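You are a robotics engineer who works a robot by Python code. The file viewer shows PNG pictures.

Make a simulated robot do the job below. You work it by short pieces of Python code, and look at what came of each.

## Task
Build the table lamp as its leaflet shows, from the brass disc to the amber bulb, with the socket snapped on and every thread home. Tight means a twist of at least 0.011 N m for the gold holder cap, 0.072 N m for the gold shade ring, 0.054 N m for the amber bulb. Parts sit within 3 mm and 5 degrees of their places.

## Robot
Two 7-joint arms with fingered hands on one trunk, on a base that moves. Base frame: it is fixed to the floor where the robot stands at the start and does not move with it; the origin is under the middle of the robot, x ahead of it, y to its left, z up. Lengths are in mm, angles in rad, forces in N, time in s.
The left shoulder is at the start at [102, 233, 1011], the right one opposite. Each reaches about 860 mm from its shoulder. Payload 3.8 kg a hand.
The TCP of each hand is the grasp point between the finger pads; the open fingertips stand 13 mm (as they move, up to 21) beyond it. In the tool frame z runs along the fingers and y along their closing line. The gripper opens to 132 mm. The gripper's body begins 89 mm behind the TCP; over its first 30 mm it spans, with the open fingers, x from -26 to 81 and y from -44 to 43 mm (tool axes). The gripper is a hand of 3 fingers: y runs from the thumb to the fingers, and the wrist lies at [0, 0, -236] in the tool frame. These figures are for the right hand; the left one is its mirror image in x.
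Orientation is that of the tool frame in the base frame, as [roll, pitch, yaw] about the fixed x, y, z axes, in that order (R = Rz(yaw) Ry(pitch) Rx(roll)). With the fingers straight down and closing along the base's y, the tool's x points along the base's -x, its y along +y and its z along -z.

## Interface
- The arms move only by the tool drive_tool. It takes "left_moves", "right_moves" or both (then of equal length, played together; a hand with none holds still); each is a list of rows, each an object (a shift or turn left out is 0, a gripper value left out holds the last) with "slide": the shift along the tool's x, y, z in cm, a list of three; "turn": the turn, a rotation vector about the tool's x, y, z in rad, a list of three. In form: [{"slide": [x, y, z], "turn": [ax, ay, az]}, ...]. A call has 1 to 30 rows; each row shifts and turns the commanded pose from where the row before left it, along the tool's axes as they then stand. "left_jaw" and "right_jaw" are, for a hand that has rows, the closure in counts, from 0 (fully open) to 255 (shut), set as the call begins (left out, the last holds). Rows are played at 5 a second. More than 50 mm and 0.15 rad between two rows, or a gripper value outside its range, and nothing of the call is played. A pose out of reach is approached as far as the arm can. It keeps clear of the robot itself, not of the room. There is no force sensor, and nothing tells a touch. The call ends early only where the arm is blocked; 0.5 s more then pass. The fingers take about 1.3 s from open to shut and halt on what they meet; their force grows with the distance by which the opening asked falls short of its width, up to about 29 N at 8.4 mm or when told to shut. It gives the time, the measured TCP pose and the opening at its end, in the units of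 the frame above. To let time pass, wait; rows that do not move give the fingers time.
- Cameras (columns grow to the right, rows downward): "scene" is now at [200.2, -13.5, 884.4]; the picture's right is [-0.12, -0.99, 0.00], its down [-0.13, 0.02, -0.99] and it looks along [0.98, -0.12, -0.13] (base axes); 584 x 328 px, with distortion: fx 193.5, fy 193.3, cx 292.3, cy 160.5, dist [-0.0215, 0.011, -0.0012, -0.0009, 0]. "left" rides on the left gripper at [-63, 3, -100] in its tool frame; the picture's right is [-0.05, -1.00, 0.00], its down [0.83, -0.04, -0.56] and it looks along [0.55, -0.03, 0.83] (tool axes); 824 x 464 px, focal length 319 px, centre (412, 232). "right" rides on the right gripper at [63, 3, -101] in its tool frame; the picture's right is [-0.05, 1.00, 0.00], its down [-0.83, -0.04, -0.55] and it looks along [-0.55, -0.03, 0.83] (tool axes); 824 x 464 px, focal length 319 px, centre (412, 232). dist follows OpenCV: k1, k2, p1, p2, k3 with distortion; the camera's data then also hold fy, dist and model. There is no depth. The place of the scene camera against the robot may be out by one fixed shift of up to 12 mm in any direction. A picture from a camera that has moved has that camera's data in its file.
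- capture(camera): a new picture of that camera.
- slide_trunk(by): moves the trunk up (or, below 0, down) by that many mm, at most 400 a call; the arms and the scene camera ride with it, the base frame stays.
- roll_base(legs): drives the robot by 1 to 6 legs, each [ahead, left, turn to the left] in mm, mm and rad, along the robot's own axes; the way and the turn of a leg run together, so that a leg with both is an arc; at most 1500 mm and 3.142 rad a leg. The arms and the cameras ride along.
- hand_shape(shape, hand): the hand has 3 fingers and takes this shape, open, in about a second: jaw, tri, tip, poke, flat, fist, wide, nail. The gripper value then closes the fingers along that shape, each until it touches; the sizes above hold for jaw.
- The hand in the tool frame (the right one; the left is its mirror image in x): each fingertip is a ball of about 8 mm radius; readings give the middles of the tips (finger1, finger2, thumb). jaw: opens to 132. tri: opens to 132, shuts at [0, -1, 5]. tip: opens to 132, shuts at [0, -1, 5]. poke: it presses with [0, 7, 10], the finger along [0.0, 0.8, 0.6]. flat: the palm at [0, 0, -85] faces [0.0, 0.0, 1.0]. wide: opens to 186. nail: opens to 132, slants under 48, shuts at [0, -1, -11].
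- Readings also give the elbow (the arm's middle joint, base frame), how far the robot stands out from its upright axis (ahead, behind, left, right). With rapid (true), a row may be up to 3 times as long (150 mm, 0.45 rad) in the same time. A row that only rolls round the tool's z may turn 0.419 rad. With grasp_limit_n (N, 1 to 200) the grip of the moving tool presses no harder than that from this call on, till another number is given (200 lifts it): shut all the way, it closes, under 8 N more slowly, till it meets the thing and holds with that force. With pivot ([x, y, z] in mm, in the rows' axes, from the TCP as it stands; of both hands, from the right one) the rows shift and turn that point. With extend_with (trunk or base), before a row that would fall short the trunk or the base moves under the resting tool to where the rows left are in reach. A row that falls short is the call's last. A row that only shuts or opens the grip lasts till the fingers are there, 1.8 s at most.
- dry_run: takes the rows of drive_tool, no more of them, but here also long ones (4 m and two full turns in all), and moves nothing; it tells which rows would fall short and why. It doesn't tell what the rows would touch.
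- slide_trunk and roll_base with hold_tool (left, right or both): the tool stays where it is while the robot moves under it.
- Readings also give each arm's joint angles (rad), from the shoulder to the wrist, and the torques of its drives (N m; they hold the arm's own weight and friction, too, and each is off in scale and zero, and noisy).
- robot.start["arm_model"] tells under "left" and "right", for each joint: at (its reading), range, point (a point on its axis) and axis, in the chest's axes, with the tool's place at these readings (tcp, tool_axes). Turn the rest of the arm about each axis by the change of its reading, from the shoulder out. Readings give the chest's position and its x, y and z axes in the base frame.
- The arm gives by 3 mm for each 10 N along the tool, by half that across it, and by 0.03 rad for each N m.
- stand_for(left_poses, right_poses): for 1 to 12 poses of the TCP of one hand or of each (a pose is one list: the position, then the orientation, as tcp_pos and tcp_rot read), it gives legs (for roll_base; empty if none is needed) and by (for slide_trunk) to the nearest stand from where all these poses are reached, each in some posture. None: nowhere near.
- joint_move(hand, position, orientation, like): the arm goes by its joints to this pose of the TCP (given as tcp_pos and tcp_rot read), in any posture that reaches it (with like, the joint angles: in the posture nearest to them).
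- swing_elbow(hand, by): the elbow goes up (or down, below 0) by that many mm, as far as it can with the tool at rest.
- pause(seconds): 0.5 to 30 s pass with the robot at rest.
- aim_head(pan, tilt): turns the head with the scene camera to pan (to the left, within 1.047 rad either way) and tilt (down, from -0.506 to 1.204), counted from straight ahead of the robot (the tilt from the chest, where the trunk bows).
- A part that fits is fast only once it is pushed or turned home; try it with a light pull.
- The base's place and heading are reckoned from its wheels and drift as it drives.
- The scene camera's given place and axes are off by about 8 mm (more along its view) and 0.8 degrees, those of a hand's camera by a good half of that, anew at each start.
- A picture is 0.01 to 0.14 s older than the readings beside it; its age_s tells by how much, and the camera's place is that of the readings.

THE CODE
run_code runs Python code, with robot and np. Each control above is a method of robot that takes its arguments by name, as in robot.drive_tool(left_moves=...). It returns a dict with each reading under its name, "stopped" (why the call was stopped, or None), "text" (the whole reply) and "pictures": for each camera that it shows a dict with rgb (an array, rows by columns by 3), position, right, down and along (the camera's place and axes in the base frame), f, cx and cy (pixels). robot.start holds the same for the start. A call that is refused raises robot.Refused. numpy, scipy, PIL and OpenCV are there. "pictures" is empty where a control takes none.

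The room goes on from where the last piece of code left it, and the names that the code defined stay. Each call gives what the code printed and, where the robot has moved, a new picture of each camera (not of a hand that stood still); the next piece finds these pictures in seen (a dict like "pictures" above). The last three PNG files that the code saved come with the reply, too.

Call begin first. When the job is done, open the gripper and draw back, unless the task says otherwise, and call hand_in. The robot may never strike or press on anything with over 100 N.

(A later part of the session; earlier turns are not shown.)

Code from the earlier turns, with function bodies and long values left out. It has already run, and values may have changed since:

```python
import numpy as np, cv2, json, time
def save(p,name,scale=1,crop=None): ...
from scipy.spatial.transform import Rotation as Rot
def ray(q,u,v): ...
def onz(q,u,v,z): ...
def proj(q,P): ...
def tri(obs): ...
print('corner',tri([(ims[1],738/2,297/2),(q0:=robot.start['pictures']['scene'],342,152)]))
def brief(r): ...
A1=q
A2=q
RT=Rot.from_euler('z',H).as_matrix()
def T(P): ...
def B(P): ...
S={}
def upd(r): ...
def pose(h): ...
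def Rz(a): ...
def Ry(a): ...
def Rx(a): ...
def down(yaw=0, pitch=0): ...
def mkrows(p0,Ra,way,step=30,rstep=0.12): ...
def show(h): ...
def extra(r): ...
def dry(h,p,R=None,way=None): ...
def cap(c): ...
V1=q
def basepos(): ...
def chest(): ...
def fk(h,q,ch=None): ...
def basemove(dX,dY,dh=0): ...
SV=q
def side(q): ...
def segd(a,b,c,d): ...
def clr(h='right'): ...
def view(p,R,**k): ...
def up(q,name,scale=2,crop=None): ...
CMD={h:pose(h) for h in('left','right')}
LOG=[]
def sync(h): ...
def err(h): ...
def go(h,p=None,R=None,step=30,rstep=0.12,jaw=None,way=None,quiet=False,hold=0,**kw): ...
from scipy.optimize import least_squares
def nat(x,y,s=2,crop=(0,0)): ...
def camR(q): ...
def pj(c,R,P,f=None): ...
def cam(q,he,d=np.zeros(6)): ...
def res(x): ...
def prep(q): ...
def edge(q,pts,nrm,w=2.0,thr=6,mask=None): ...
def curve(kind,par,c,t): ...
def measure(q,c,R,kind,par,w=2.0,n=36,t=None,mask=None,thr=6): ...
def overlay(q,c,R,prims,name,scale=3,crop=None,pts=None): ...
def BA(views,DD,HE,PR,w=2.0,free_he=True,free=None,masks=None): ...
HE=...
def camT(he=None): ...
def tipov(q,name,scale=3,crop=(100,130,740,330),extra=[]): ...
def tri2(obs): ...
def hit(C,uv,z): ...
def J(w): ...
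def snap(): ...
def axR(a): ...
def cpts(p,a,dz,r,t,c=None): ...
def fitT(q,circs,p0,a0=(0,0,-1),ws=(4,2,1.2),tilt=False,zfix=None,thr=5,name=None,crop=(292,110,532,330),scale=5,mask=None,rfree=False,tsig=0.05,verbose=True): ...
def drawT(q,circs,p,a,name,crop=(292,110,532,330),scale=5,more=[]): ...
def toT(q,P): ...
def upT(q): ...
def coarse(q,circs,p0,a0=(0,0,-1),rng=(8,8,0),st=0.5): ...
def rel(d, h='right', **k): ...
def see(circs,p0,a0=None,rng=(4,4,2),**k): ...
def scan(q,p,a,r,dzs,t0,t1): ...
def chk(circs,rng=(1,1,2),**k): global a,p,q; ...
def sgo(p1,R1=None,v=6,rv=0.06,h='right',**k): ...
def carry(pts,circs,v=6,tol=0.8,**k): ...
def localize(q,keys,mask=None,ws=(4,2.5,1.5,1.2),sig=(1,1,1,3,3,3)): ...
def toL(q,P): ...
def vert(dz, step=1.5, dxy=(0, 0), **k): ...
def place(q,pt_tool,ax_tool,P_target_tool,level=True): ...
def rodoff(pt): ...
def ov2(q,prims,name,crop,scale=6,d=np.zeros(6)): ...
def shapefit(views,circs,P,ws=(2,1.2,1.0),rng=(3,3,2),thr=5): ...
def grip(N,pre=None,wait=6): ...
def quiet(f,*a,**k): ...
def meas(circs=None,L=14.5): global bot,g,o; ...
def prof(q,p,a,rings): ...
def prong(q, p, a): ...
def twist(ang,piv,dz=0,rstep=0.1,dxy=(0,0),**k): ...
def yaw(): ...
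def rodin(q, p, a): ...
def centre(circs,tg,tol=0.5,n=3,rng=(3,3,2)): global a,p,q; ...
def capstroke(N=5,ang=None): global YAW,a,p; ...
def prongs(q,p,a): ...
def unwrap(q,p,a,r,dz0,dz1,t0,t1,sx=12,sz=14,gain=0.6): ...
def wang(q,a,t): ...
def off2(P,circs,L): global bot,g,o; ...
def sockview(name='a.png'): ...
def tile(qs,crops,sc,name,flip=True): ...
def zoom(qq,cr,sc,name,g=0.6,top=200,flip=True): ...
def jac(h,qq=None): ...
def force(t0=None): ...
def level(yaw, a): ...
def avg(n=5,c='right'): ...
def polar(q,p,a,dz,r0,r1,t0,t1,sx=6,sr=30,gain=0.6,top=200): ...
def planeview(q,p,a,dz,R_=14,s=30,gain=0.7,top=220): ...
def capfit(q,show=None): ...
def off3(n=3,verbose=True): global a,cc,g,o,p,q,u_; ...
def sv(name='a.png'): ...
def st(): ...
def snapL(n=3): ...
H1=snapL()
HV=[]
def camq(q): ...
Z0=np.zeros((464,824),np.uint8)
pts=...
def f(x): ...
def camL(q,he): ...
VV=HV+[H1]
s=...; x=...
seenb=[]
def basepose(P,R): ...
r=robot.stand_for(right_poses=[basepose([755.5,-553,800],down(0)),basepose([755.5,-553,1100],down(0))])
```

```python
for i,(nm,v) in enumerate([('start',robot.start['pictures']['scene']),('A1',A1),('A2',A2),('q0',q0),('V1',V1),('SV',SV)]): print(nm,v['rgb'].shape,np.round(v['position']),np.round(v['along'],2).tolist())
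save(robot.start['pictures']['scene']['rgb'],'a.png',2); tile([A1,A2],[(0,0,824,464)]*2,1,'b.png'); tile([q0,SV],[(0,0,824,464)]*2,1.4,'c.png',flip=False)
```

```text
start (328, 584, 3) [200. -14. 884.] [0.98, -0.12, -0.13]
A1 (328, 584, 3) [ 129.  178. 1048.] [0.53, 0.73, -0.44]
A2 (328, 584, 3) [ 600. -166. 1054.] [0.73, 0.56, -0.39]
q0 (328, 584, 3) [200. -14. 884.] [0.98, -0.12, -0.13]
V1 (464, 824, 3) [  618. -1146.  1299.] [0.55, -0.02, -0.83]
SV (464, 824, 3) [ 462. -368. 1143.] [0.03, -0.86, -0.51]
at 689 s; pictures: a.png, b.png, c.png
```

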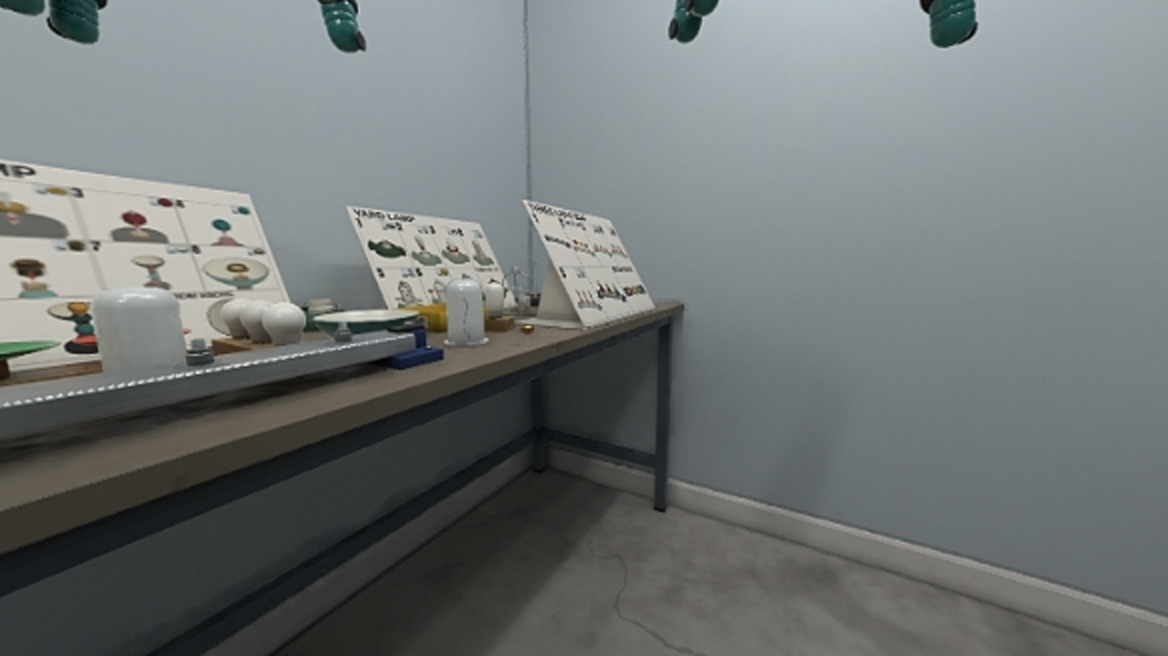

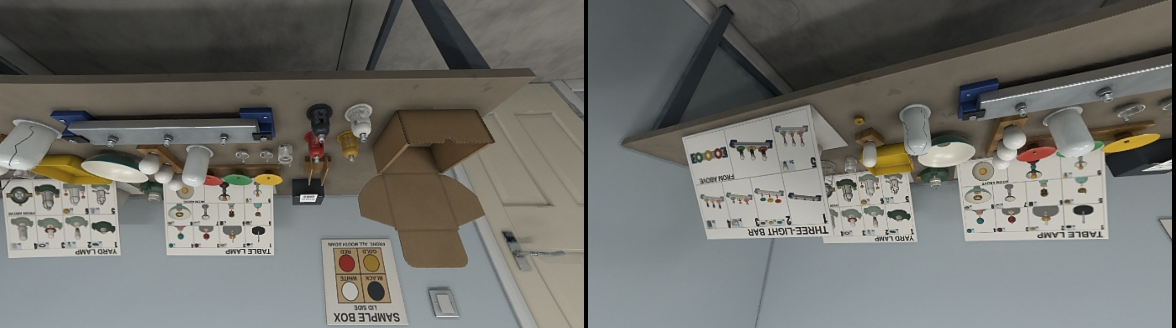

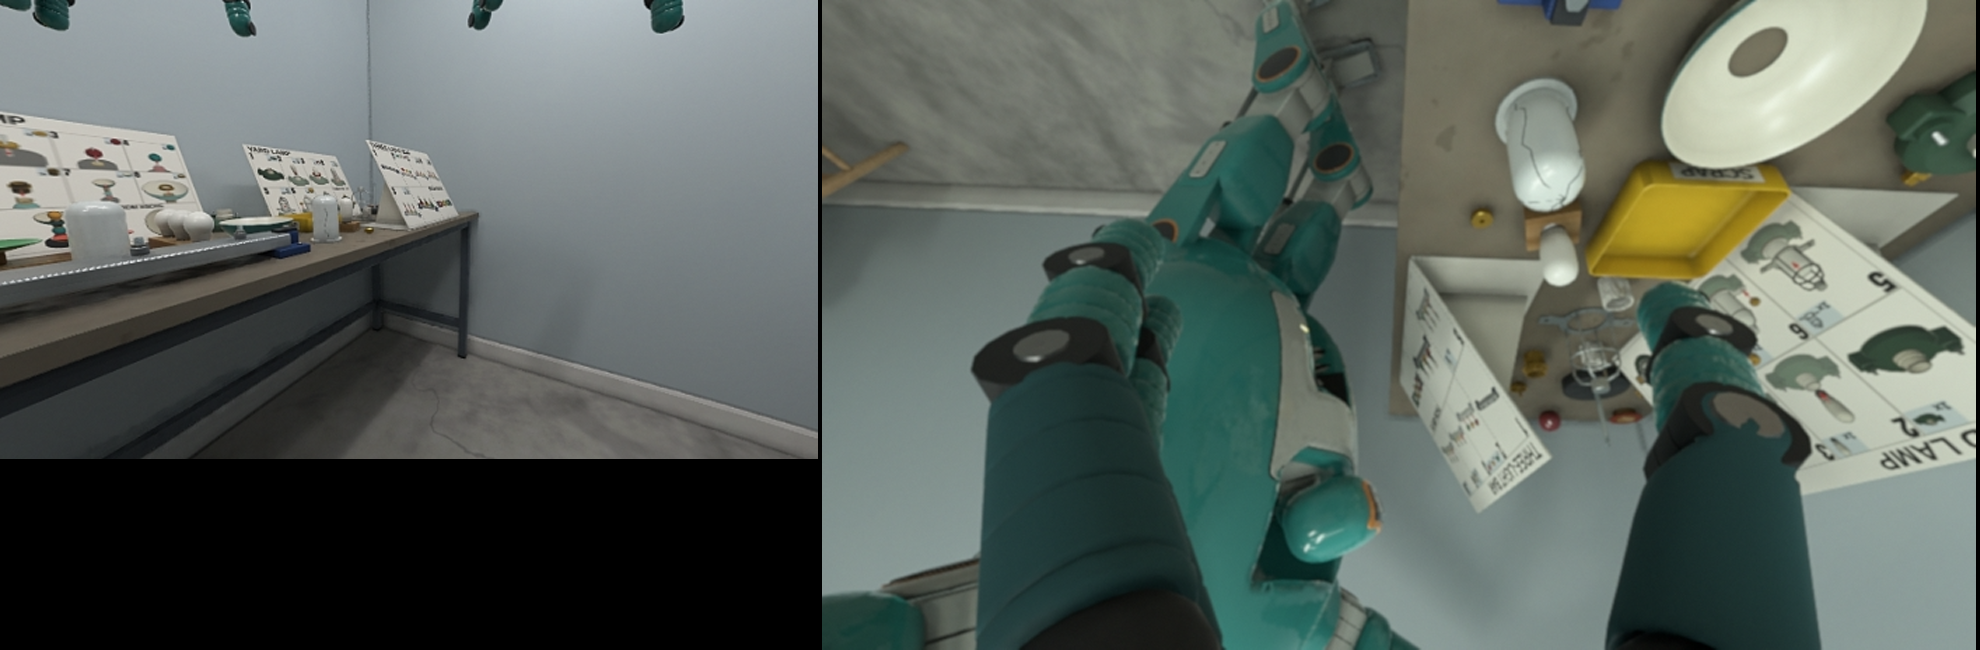

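```python
go('left',way=[(np.array([700,-520,1060.]),down(2.0,-0.2)),(np.array([533,-395,1078.]),down(np.pi/2,-0.45))],step=30,rstep=0.14); clr('left')
go('right',[800,-1180,1090],down(0.3),step=25); clr()
basemove(-4,250); sync('left'); sync('right'); print(CMD['left'][0],CMD['right'][0]); clr()
```

```text
left t=691.4 p [ 535.3 -394.9 1080.4] err [2.3 0.1 2.4] rerr(mrad) [-4.  -5.  -1.8] w 132.0 q [1.381, 1.805, -1.08, 1.799, -0.827, 1.6, 0.009]
   elbow [ 235.8 -321.5 1274.3] wrist [ 532.8 -291.8 1293.8] leaflet d: upper 445 fore 615 hand 456 chest [ 331.2 -866.  1176.2]
right t=692.4 p [  800.7 -1183.6  1089.2] err [ 0.7 -3.6 -0.8] rerr(mrad) [-0.3 -1.1 -1.4] w 52.8 q [1.175, 2.07, -0.864, 1.988, 2.012, -1.576, -1.171]
   elbow [  553.7 -1353.9  1311.9] wrist [  798.7 -1183.2  1326. ] leaflet d: upper 248 fore 290 hand 157 chest [ 331.5 -865.8 1176.2]
base (array([ 332.6, -611.5,    0. ]), 0.368) [438.0, 280.0, 613.0, 609.0] 695.2
[ 528.  -144.8 1081.4] [ 794.2 -932.3 1089.7]
   elbow [  547.9 -1102.3  1311.3] wrist [ 793.2 -932.  1325.3] leaflet d: upper 249 fore 287 hand 156 chest [ 325.3 -614.3 1175.8]
at 695 s; pictures: scene, right, left
```

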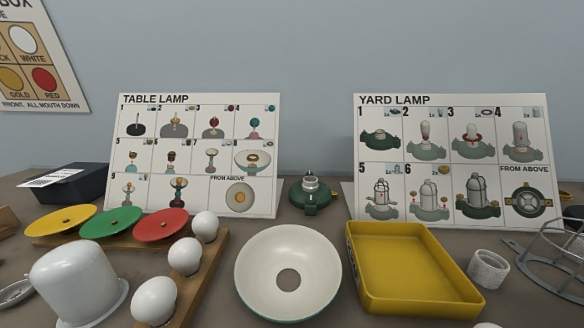

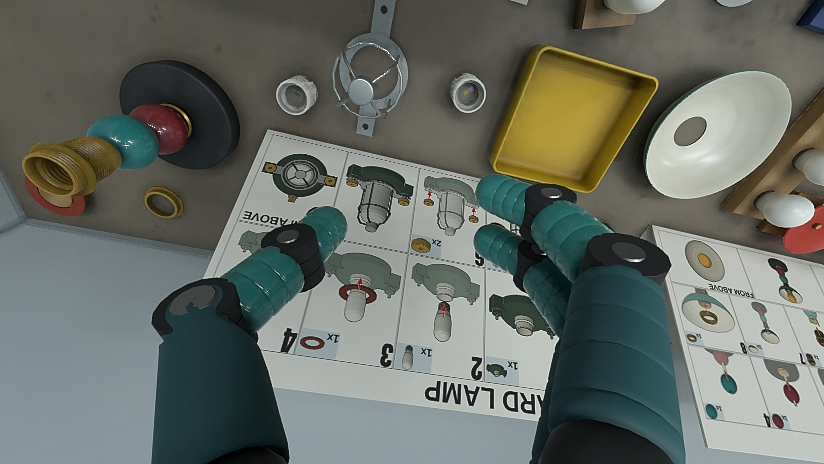

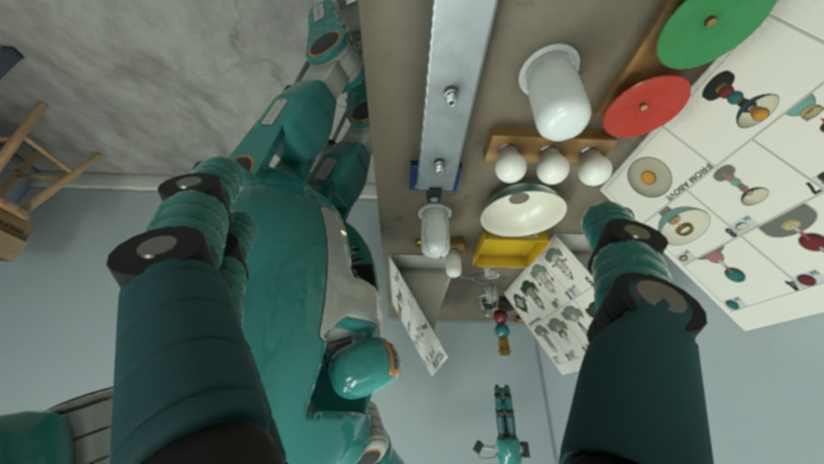

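```python
w=[(np.array([775,-720,1090.]),down(-0.6)),(np.array([755,-553,1000.]),down(-1.4))]
dry('right',None,way=w+[(np.array([755,-553,790.]),down(-1.4))])
go('right',way=w,step=25,rstep=0.12); clr()
r=upd(robot.hand_shape(shape='wide',hand='right')); print(S['right_fingertips'],S['right_grip_width'])
sgo([755,-553,910],v=12); q=avg(3); up(q,'a.png',2)
```

```text
every row is in reach
right fingertips at the last pose, as now bent (base frame): [[894.0, 324.0, 784.0], [916.0, 315.0, 784.0], [874.0, 257.0, 786.0]]
right t=699.1 p [ 757.4 -552.2  998.5] err [ 2.4  0.8 -1.5] rerr(mrad) [-6.2  6.6  0.4] w 52.8 q [1.559, 0.871, -1.072, 1.899, 1.627, -1.712, 1.555]
   elbow [ 775.1 -845.  1192.3] wrist [ 758.6 -549.5 1234.8] leaflet d: upper 160 fore 207 hand 306 chest [ 326.8 -612.  1175.2]
[[12.3, 100.6, -11.7], [-11.7, 101.6, -11.7], [-0.2, -97.9, -12.3]] 155.9
right t=703.1 p [ 754.2 -552.9  910. ] err [-0.8  0.1  0. ] rerr(mrad) [-1.9  5.3  4.4] w 184.9 q [1.419, 0.831, -1.18, 1.902, 1.452, -1.581, 1.546]
at 703 s; pictures: scene, right, a.png
```

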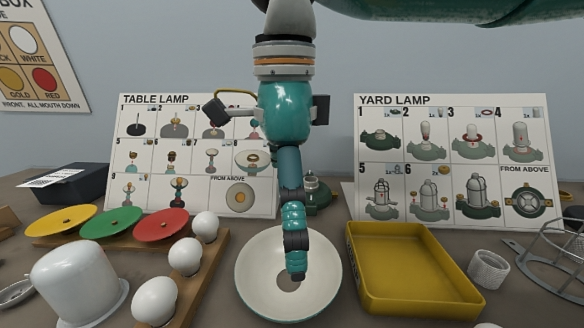

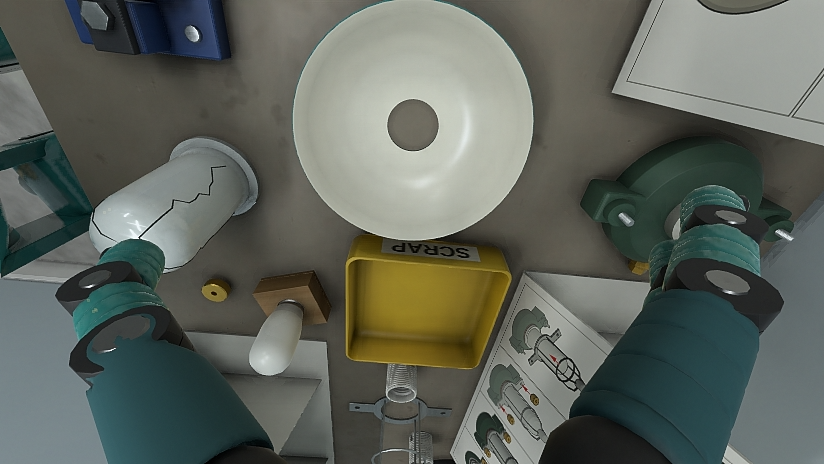

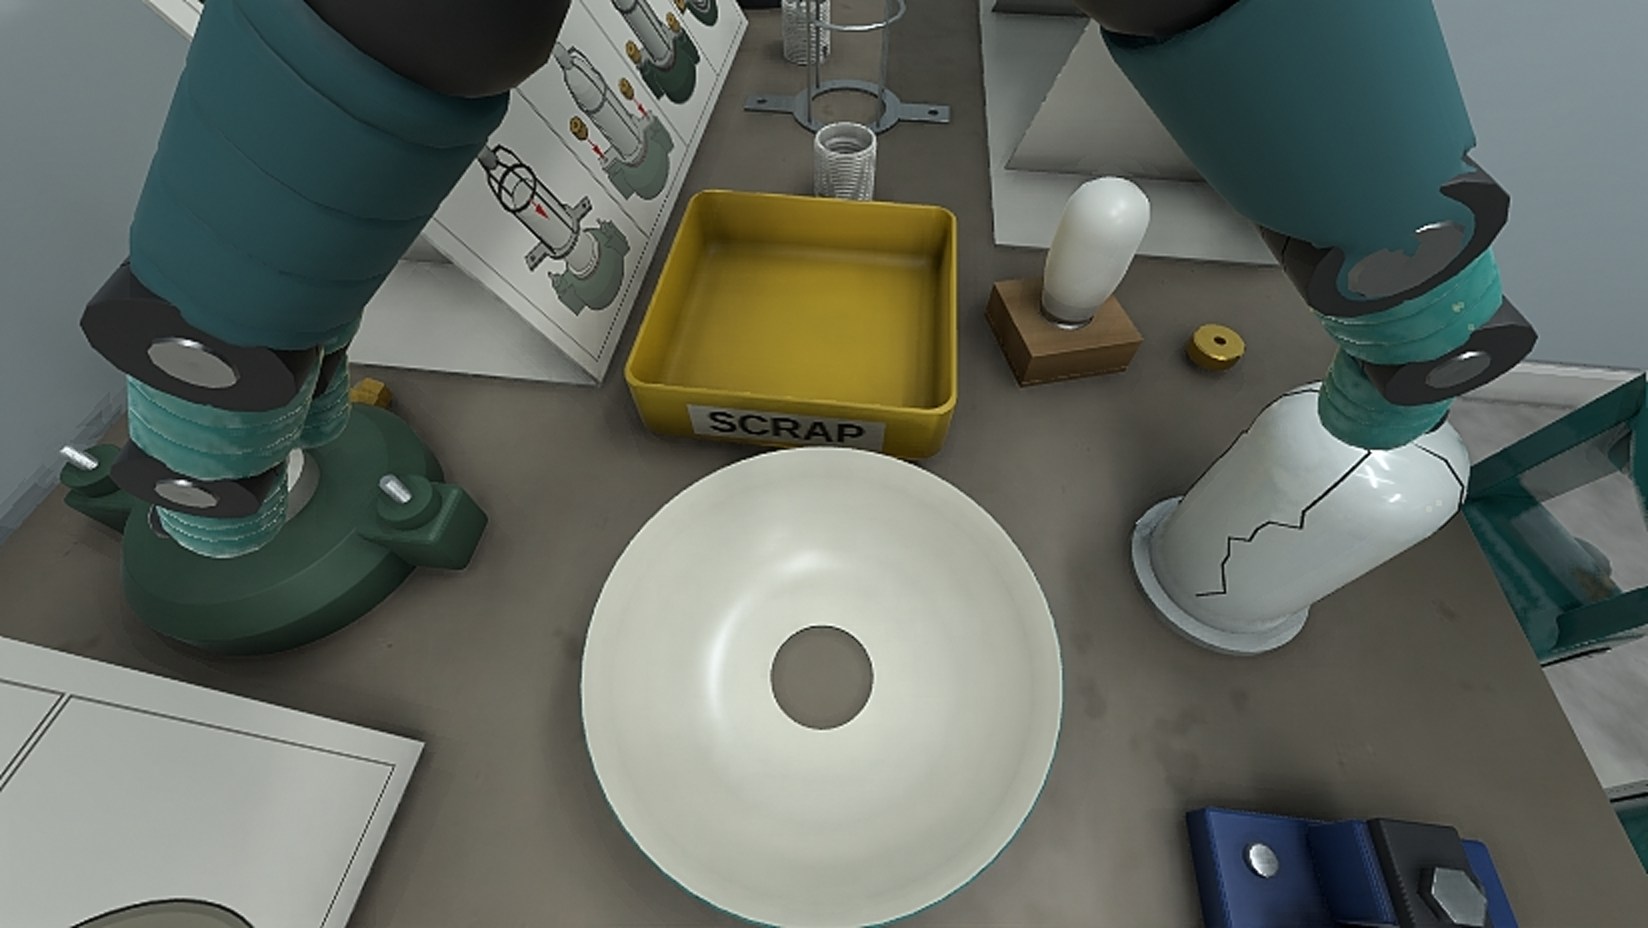

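```python
HC=[(0,80.7),(-44.2,20.2)]
W1=q; p=coarse(q,HC,toT(q,np.array([755.5,-553.1,803.4])),upT(q),(8,8,4)); p,a=fitT(q,HC,p,upT(q),ws=(3,2,1.2)); print(q['tp']+q['tR']@p)
C=cam(q,HE); print('lug',hit(C,nat(486,515),785),hit(C,nat(466,568),760),'leaflet corner',hit(C,nat(425,742),758),'glass',hit(C,nat(1133,540),760),'tray',hit(C,nat(790,398),795))
for j in (20,40,0):
    go('right',jaw=j,quiet=True,hold=3); print(j,S['right_grip_width'],S['right_fingertips'])
PW=q['tp']+q['tR']@p
sgo(PW+[0,0,50],v=10); W2=avg(3)
PW,HC2,ps=shapefit([W1,W2],HC,PW,rng=(3,3,2)); q=W2; p=ps[1]; a=upT(q); drawT(q,HC2,p,a,'a.png',(112,100,712,464),2.5)
```

```text
fit p [-1.42, 0.89, 109.47] axis [-0.001, -0.006, -1.0] r  [(0, 56, 0.2), (1, 60, 0.43)]
[ 754.7 -554.4  800.5]
lug [ 898.9 -592.6  785. ] [ 913.  -578.4  760. ] leaflet corner [ 898.6 -510.   758. ] glass [ 624.  -630.4  760. ] tray [ 783.2 -662.5  795. ]
20 172.6 [[11.6, 94.2, -7.7], [-11.9, 94.3, -8.1], [0.2, -95.1, -10.1]]
40 156.3 [[12.3, 86.2, -2.4], [-12.4, 85.7, -1.7], [0.2, -87.1, -4.1]]
0 185.9 [[12.2, 102.0, -12.8], [-12.3, 103.5, -11.9], [-0.4, -102.7, -15.6]]
right t=709.9 p [ 754.6 -552.1  850. ] err [-0.1  2.2 -0.5] rerr(mrad) [-1.9  5.3  4.4] w 185.9 q [1.328, 0.791, -1.239, 1.859, 1.337, -1.504, 1.525]
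P [755.02, -552.79, 803.28] shape [[-0.0, 79.62], [-43.42, 20.25]] rms 0.19507474365061964
at 710 s; pictures: scene, right, a.png
```

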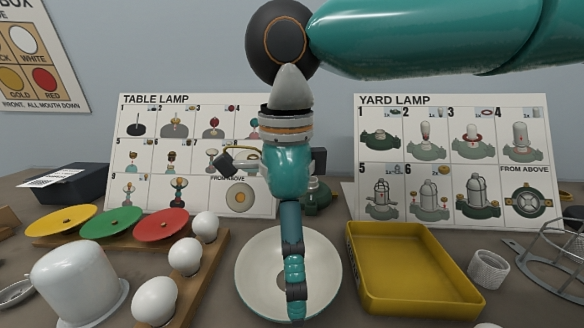

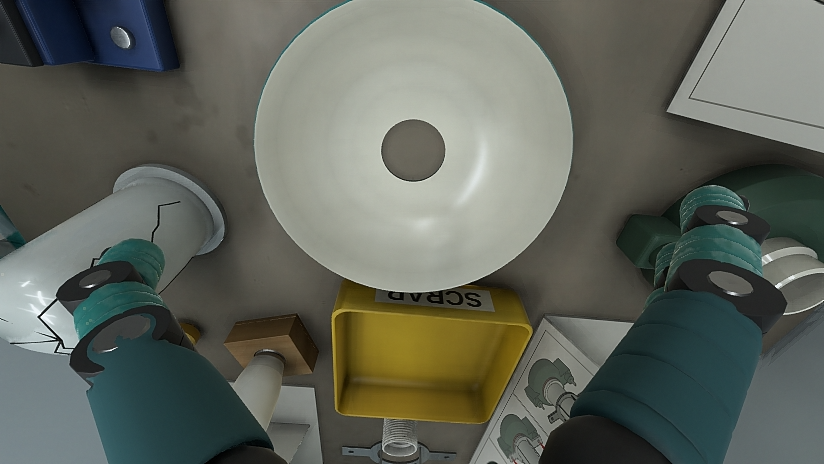

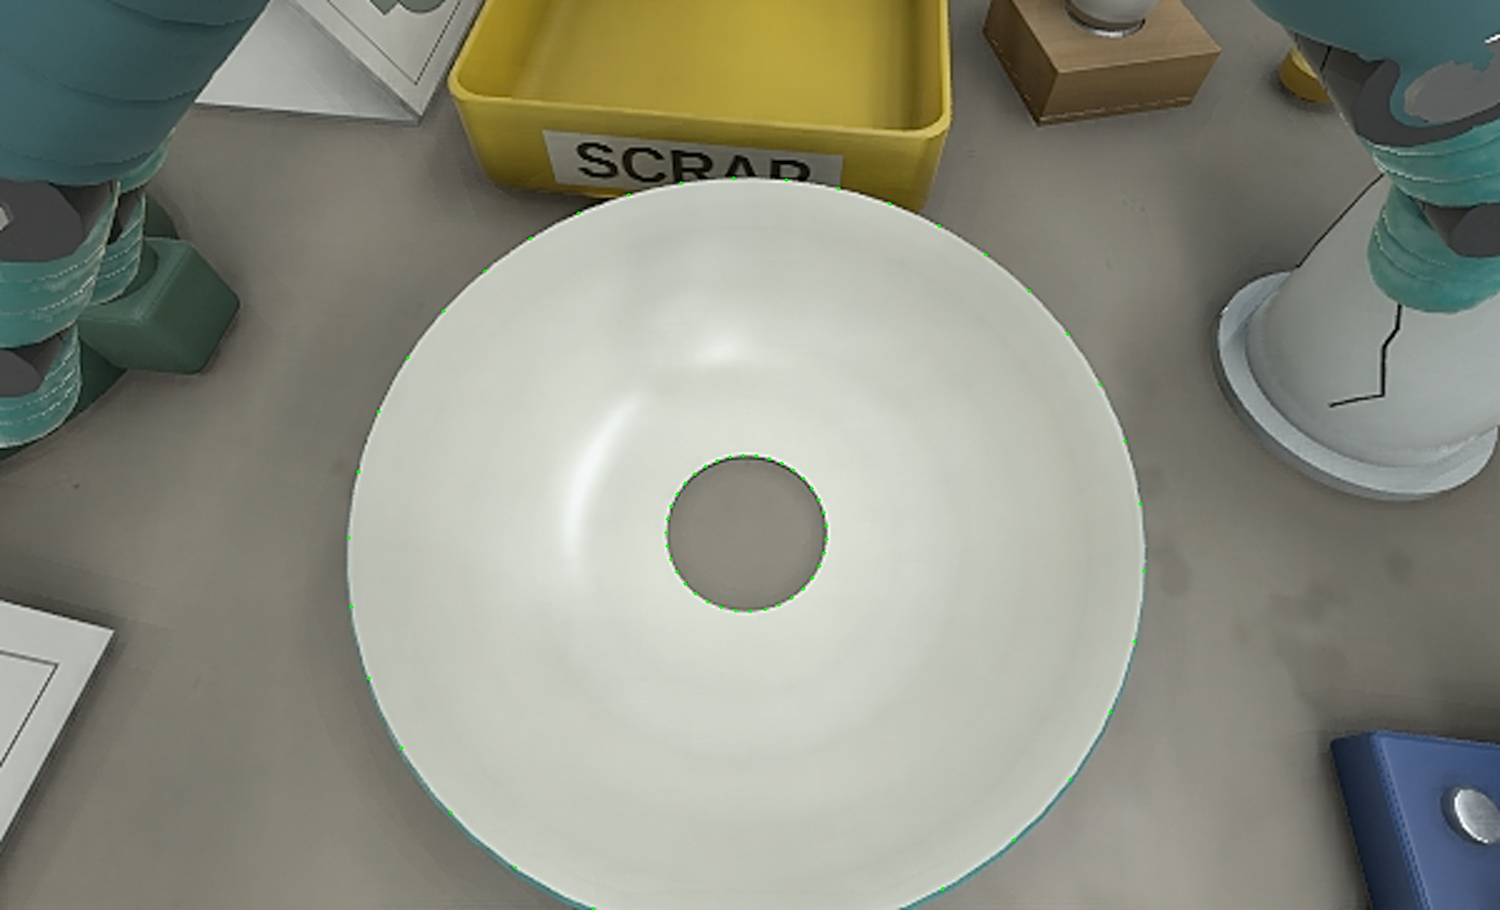

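```python
HC=[(0,79.7,50,130),(0,79.7,130,230),(0,79.7,230,310),(-43.4,20.25)]
sgo(PW+[0,0,10],v=6); q=snap(); p=toT(q,PW); a=upT(q); centre(HC,np.array([0,0,10.]),tol=1.0,n=1)
sgo(CMD['right'][0]+[0,0,-21],v=4); p=p+[0,0,-21]; centre(HC,np.array([0,0,-11.]),tol=0.8,n=2); up(q,'a.png',1.5)
go('right',jaw=22,quiet=True,hold=2); grip(9); chk(HC,rng=(2,2,3)); up(q,'b.png',1.5)
```

```text
right t=712.3 p [ 756.1 -552.   811.6] err [ 1.1  0.8 -1.7] rerr(mrad) [-1.9  5.3  4.4] w 185.9 q [1.285, 0.763, -1.288, 1.812, 1.278, -1.443, 1.508]
  centred [-0.53, 0.5, 9.69]
right t=714.6 p [ 754.2 -551.4  791.2] err [-0.8  1.4 -1.1] rerr(mrad) [-1.9  5.3  4.4] w 185.9 q [1.255, 0.74, -1.307, 1.778, 1.241, -1.415, 1.497]
  centred [-0.47, 0.35, -11.21]
  grip 159.5 [[12.9, 87.5, -3.4], [-12.7, 87.6, -2.8], [0.2, -88.2, -3.6]]
  t=718.1 w=159.5 z=793.1 [-0.62, -0.11, -10.34] [-0.001, -0.006, -1.0] [[12.9, 87.5, -3.4], [-12.7, 87.6, -2.8], [0.2, -88.2, -3.6]]
at 718 s; pictures: scene, right, a.png, b.png
```

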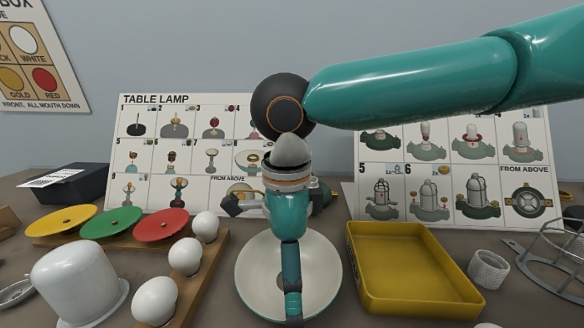

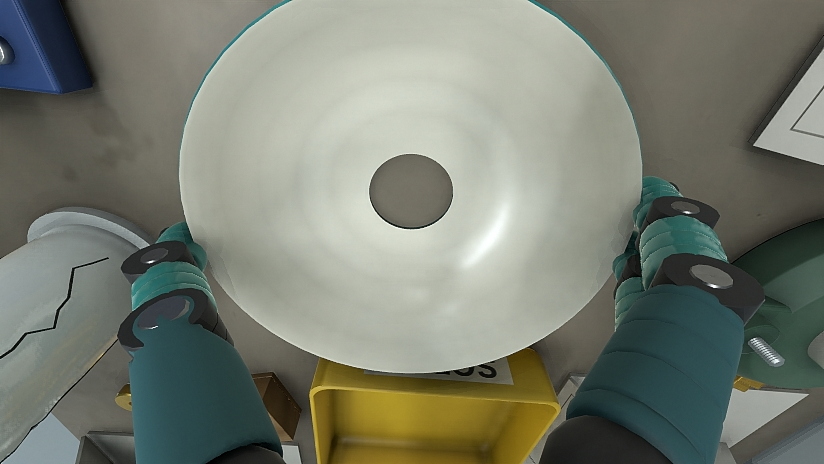

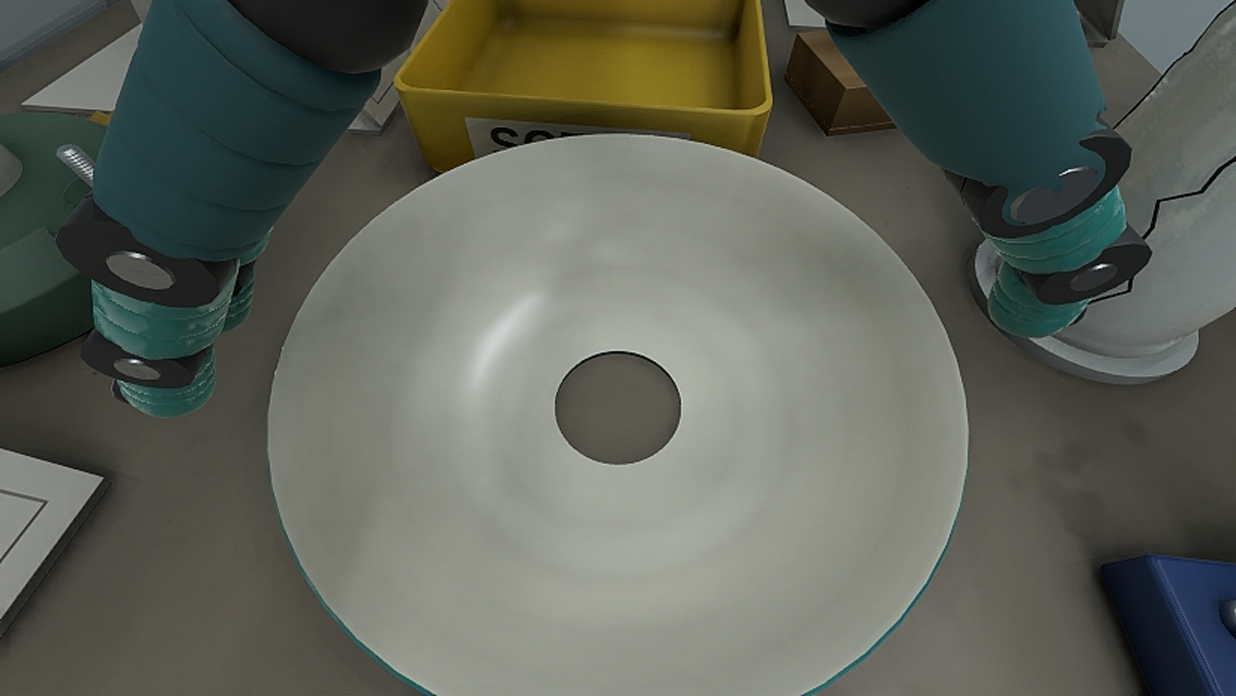

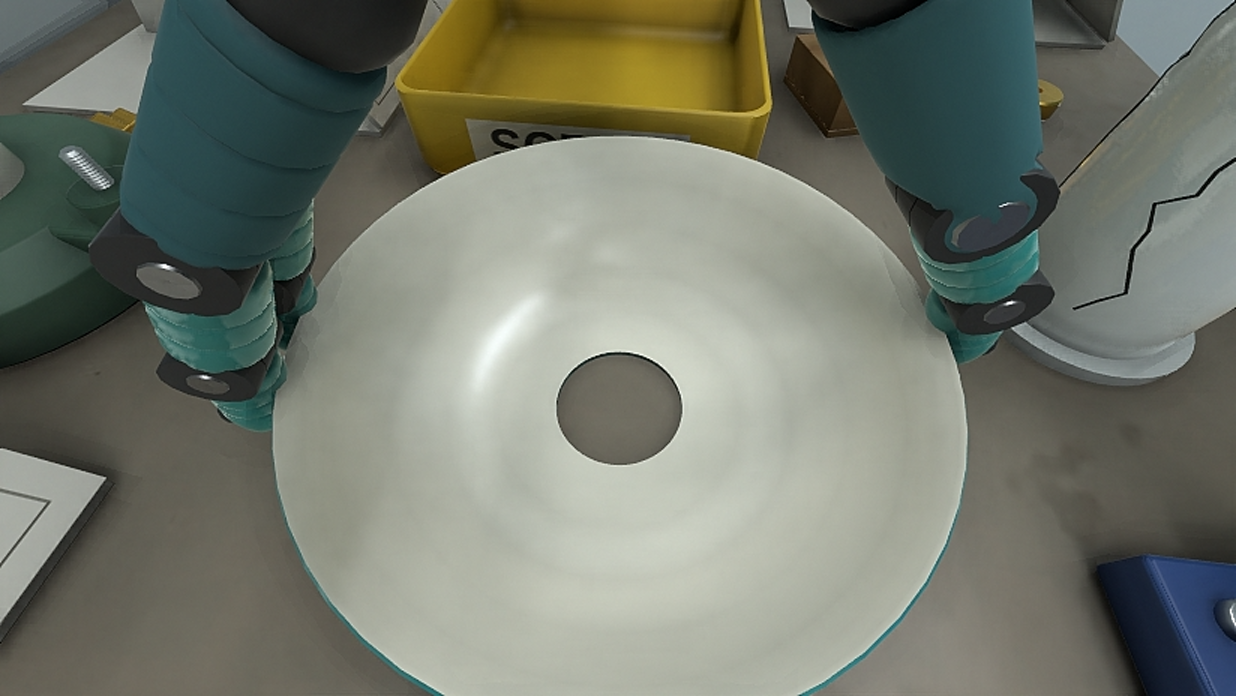

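```python
vert(5,step=1.5,quiet=True); chk(HC,rng=(2,2,3)); vert(8,step=2,quiet=True); chk(HC,rng=(2,2,3))
upd(robot.pause(seconds=2)); chk(HC,rng=(2,2,3)); drawT(q,HC,p,a,'a.png',(112,60,712,464),2.5)
```

```text
t=719.2 w=158.8 z=796.5 [-0.69, -0.02, -9.84] [-0.002, -0.009, -1.0] [[12.9, 87.5, -3.4], [-12.7, 87.6, -2.8], [0.2, -88.2, -3.6]]
  t=720.3 w=158.8 z=805.1 [-0.7, 0.01, -9.84] [-0.002, -0.009, -1.0] [[12.9, 87.5, -3.4], [-12.7, 87.6, -2.8], [0.2, -88.2, -3.6]]
  t=722.3 w=161.5 z=804.9 [-0.73, -0.83, -10.22] [-0.005, -0.005, -1.0] [[12.0, 86.0, -2.9], [-12.5, 86.7, -3.1], [0.3, -89.4, -5.1]]
at 722 s; pictures: scene, right, a.png
```

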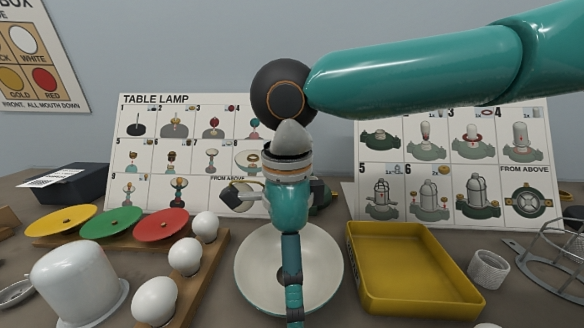

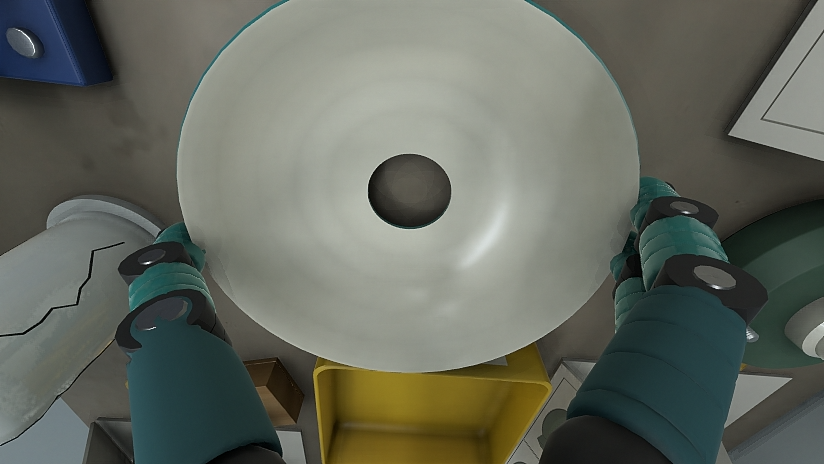

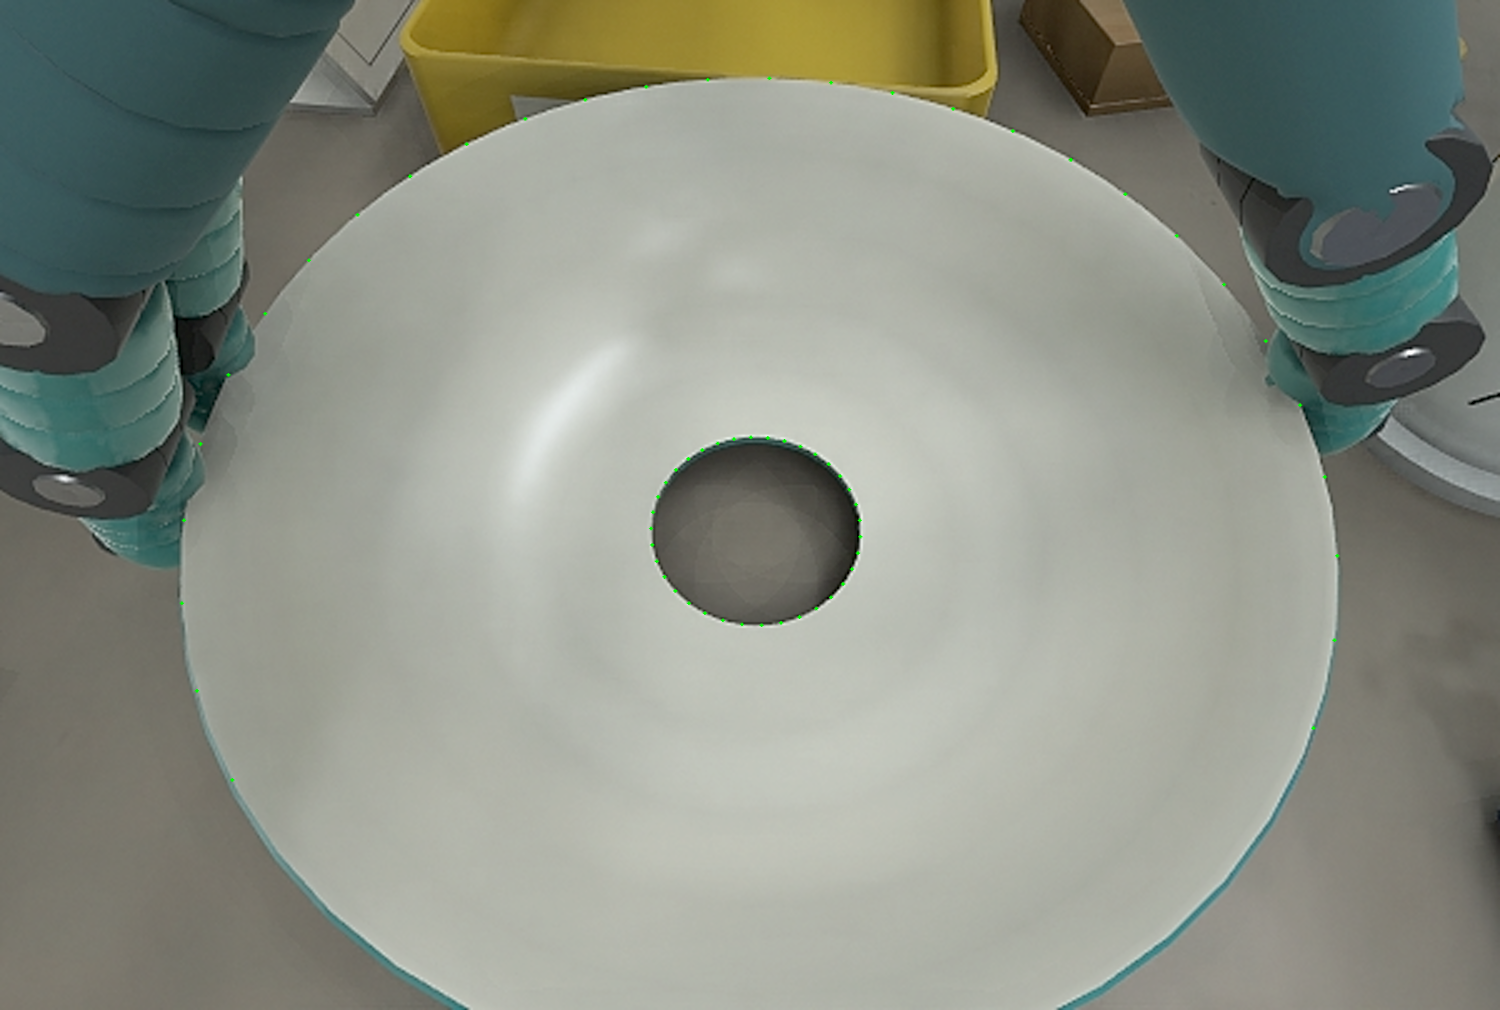

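```python
for i in range(4):
    upd(robot.pause(seconds=2)); chk(HC,rng=(2,2,2))
```

```text
t=724.3 w=160.2 z=804.8 [-0.67, -0.47, -10.02] [-0.004, -0.005, -1.0] [[11.6, 86.7, -3.4], [-11.5, 87.1, -3.3], [0.1, -89.0, -3.6]]
  t=726.3 w=160.2 z=804.8 [-0.67, -0.46, -10.03] [-0.004, -0.004, -1.0] [[11.6, 86.7, -3.4], [-11.5, 87.1, -3.3], [0.1, -89.0, -3.6]]
  t=728.3 w=162.1 z=804.8 [-0.69, -0.07, -10.25] [0.016, -0.007, -1.0] [[11.6, 86.7, -3.4], [-12.2, 86.6, -4.0], [0.7, -88.1, -4.6]]
  t=730.3 w=162.2 z=804.8 [-0.69, -0.15, -10.29] [0.016, -0.006, -1.0] [[11.6, 86.7, -3.4], [-12.2, 86.6, -4.0], [0.7, -88.1, -4.6]]
at 730 s; pictures: scene
```

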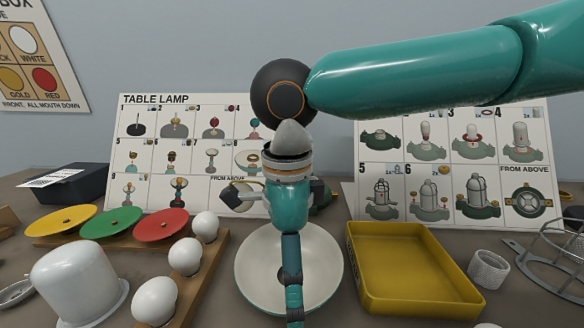

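```python
sgo([755,-555,900],v=10); chk(HC,rng=(2,2,2))
for yw in (-1.57,):
    dry('right',None,way=[(np.array([770,-600,1090.]),down(yw)),(np.array([820,-900,1090.]),down(yw)),(np.array([903,-1208,1050.]),down(yw)),(np.array([903,-1208,965.]),down(yw))])
```

```text
right t=733.8 p [ 753.4 -552.5  898.8] err [-1.6  2.5 -1.2] rerr(mrad) [-2.8  4.2  2.4] w 161.6 q [1.403, 0.831, -1.19, 1.904, 1.435, -1.567, 1.543]
  t=733.8 w=161.6 z=898.8 [-0.69, -0.44, -9.99] [0.002, -0.003, -1.0] [[11.6, 86.7, -3.4], [-12.2, 86.5, -3.3], [-0.4, -88.0, -4.7]]
every row is in reach
right fingertips at the last pose, as now bent (base frame): [[1551.0, 100.0, 968.0], [1570.0, 86.0, 967.0], [1458.0, -49.0, 969.0]]
at 734 s; pictures: scene, right
```

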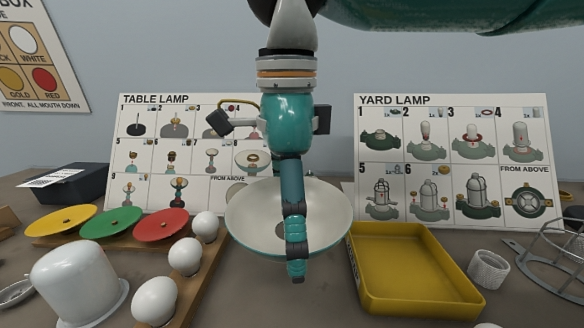

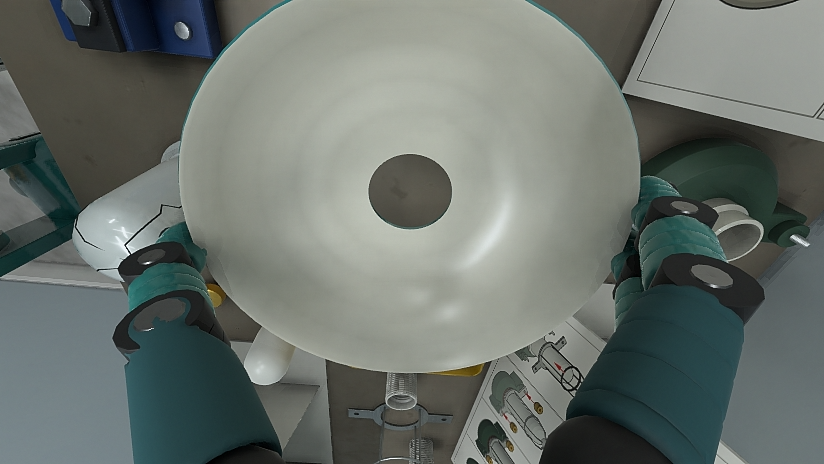

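```python
for P_,yw in [([780,-600,1000],-1.5),([820,-780,1015],-1.57),([835,-960,1020],-1.57),([850,-1130,1020],-1.57),([903,-1208,1020],-1.57)]:
    sgo(P_,down(yw),v=12,quiet=True); chk(HC,rng=(2,2,2)); clr()
    if abs(p[2]+10)>2 or abs(a[0])>0.1: print('moved in hand'); break
print(S['right_joint angles']); up(q,'a.png',2)
```

```text
t=737.3 w=161.7 z=999.1 [-0.76, -0.33, -10.01] [-0.019, -0.007, -1.0] [[12.2, 86.8, -4.3], [-12.2, 86.5, -3.3], [0.1, -88.3, -3.9]]
   elbow [ 766.4 -895.1 1195.5] wrist [ 780.9 -599.1 1235.6] leaflet d: upper 162 fore 203 hand 271 chest [ 325.9 -614.3 1176. ]
  t=742.7 w=159.3 z=1014.9 [-0.82, 0.02, -9.84] [0.005, -0.003, -1.0] [[11.5, 88.5, -2.7], [-12.2, 86.5, -3.3], [0.1, -88.3, -3.9]]
   elbow [  682.2 -1042.9  1233. ] wrist [ 820.2 -778.4 1251.9] leaflet d: upper 192 fore 205 hand 182 chest [ 326.3 -614.3 1175.7]
  t=747.8 w=159.3 z=1020.6 [-0.72, -0.02, -9.3] [0.014, -0.003, -1.0] [[11.5, 88.5, -2.7], [-12.2, 86.5, -3.3], [0.1, -88.3, -3.9]]
   elbow [  574.9 -1099.8  1292.6] wrist [ 836.5 -959.5 1257. ] leaflet d: upper 244 fore 250 hand 187 chest [ 326.3 -614.3 1175.7]
  t=753.1 w=160.2 z=1019.7 [-0.78, -0.04, -9.4] [0.019, -0.005, -1.0] [[11.5, 88.5, -2.7], [-12.2, 86.5, -3.3], [0.1, -88.3, -3.9]]
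   elbow [  556.1 -1103.2  1302.9] wrist [  850.2 -1129.9  1256.2] leaflet d: upper 247 fore 254 hand 197 chest [ 326.3 -614.3 1175.7]
  t=756.0 w=160.2 z=1018.1 [-0.8, -0.07, -9.34] [0.019, -0.004, -1.0] [[11.5, 88.5, -2.7], [-12.2, 86.5, -3.3], [0.1, -88.3, -3.9]]
   elbow [  628.9 -1085.6  1243.2] wrist [  901.5 -1207.8  1255.5] leaflet d: upper 208 fore 214 hand 247 chest [ 326.4 -614.3 1175.7]
[1.049, 1.758, -1.072, 0.756, 1.881, -1.581, -0.323]
at 756 s; pictures: scene, right, a.png
```

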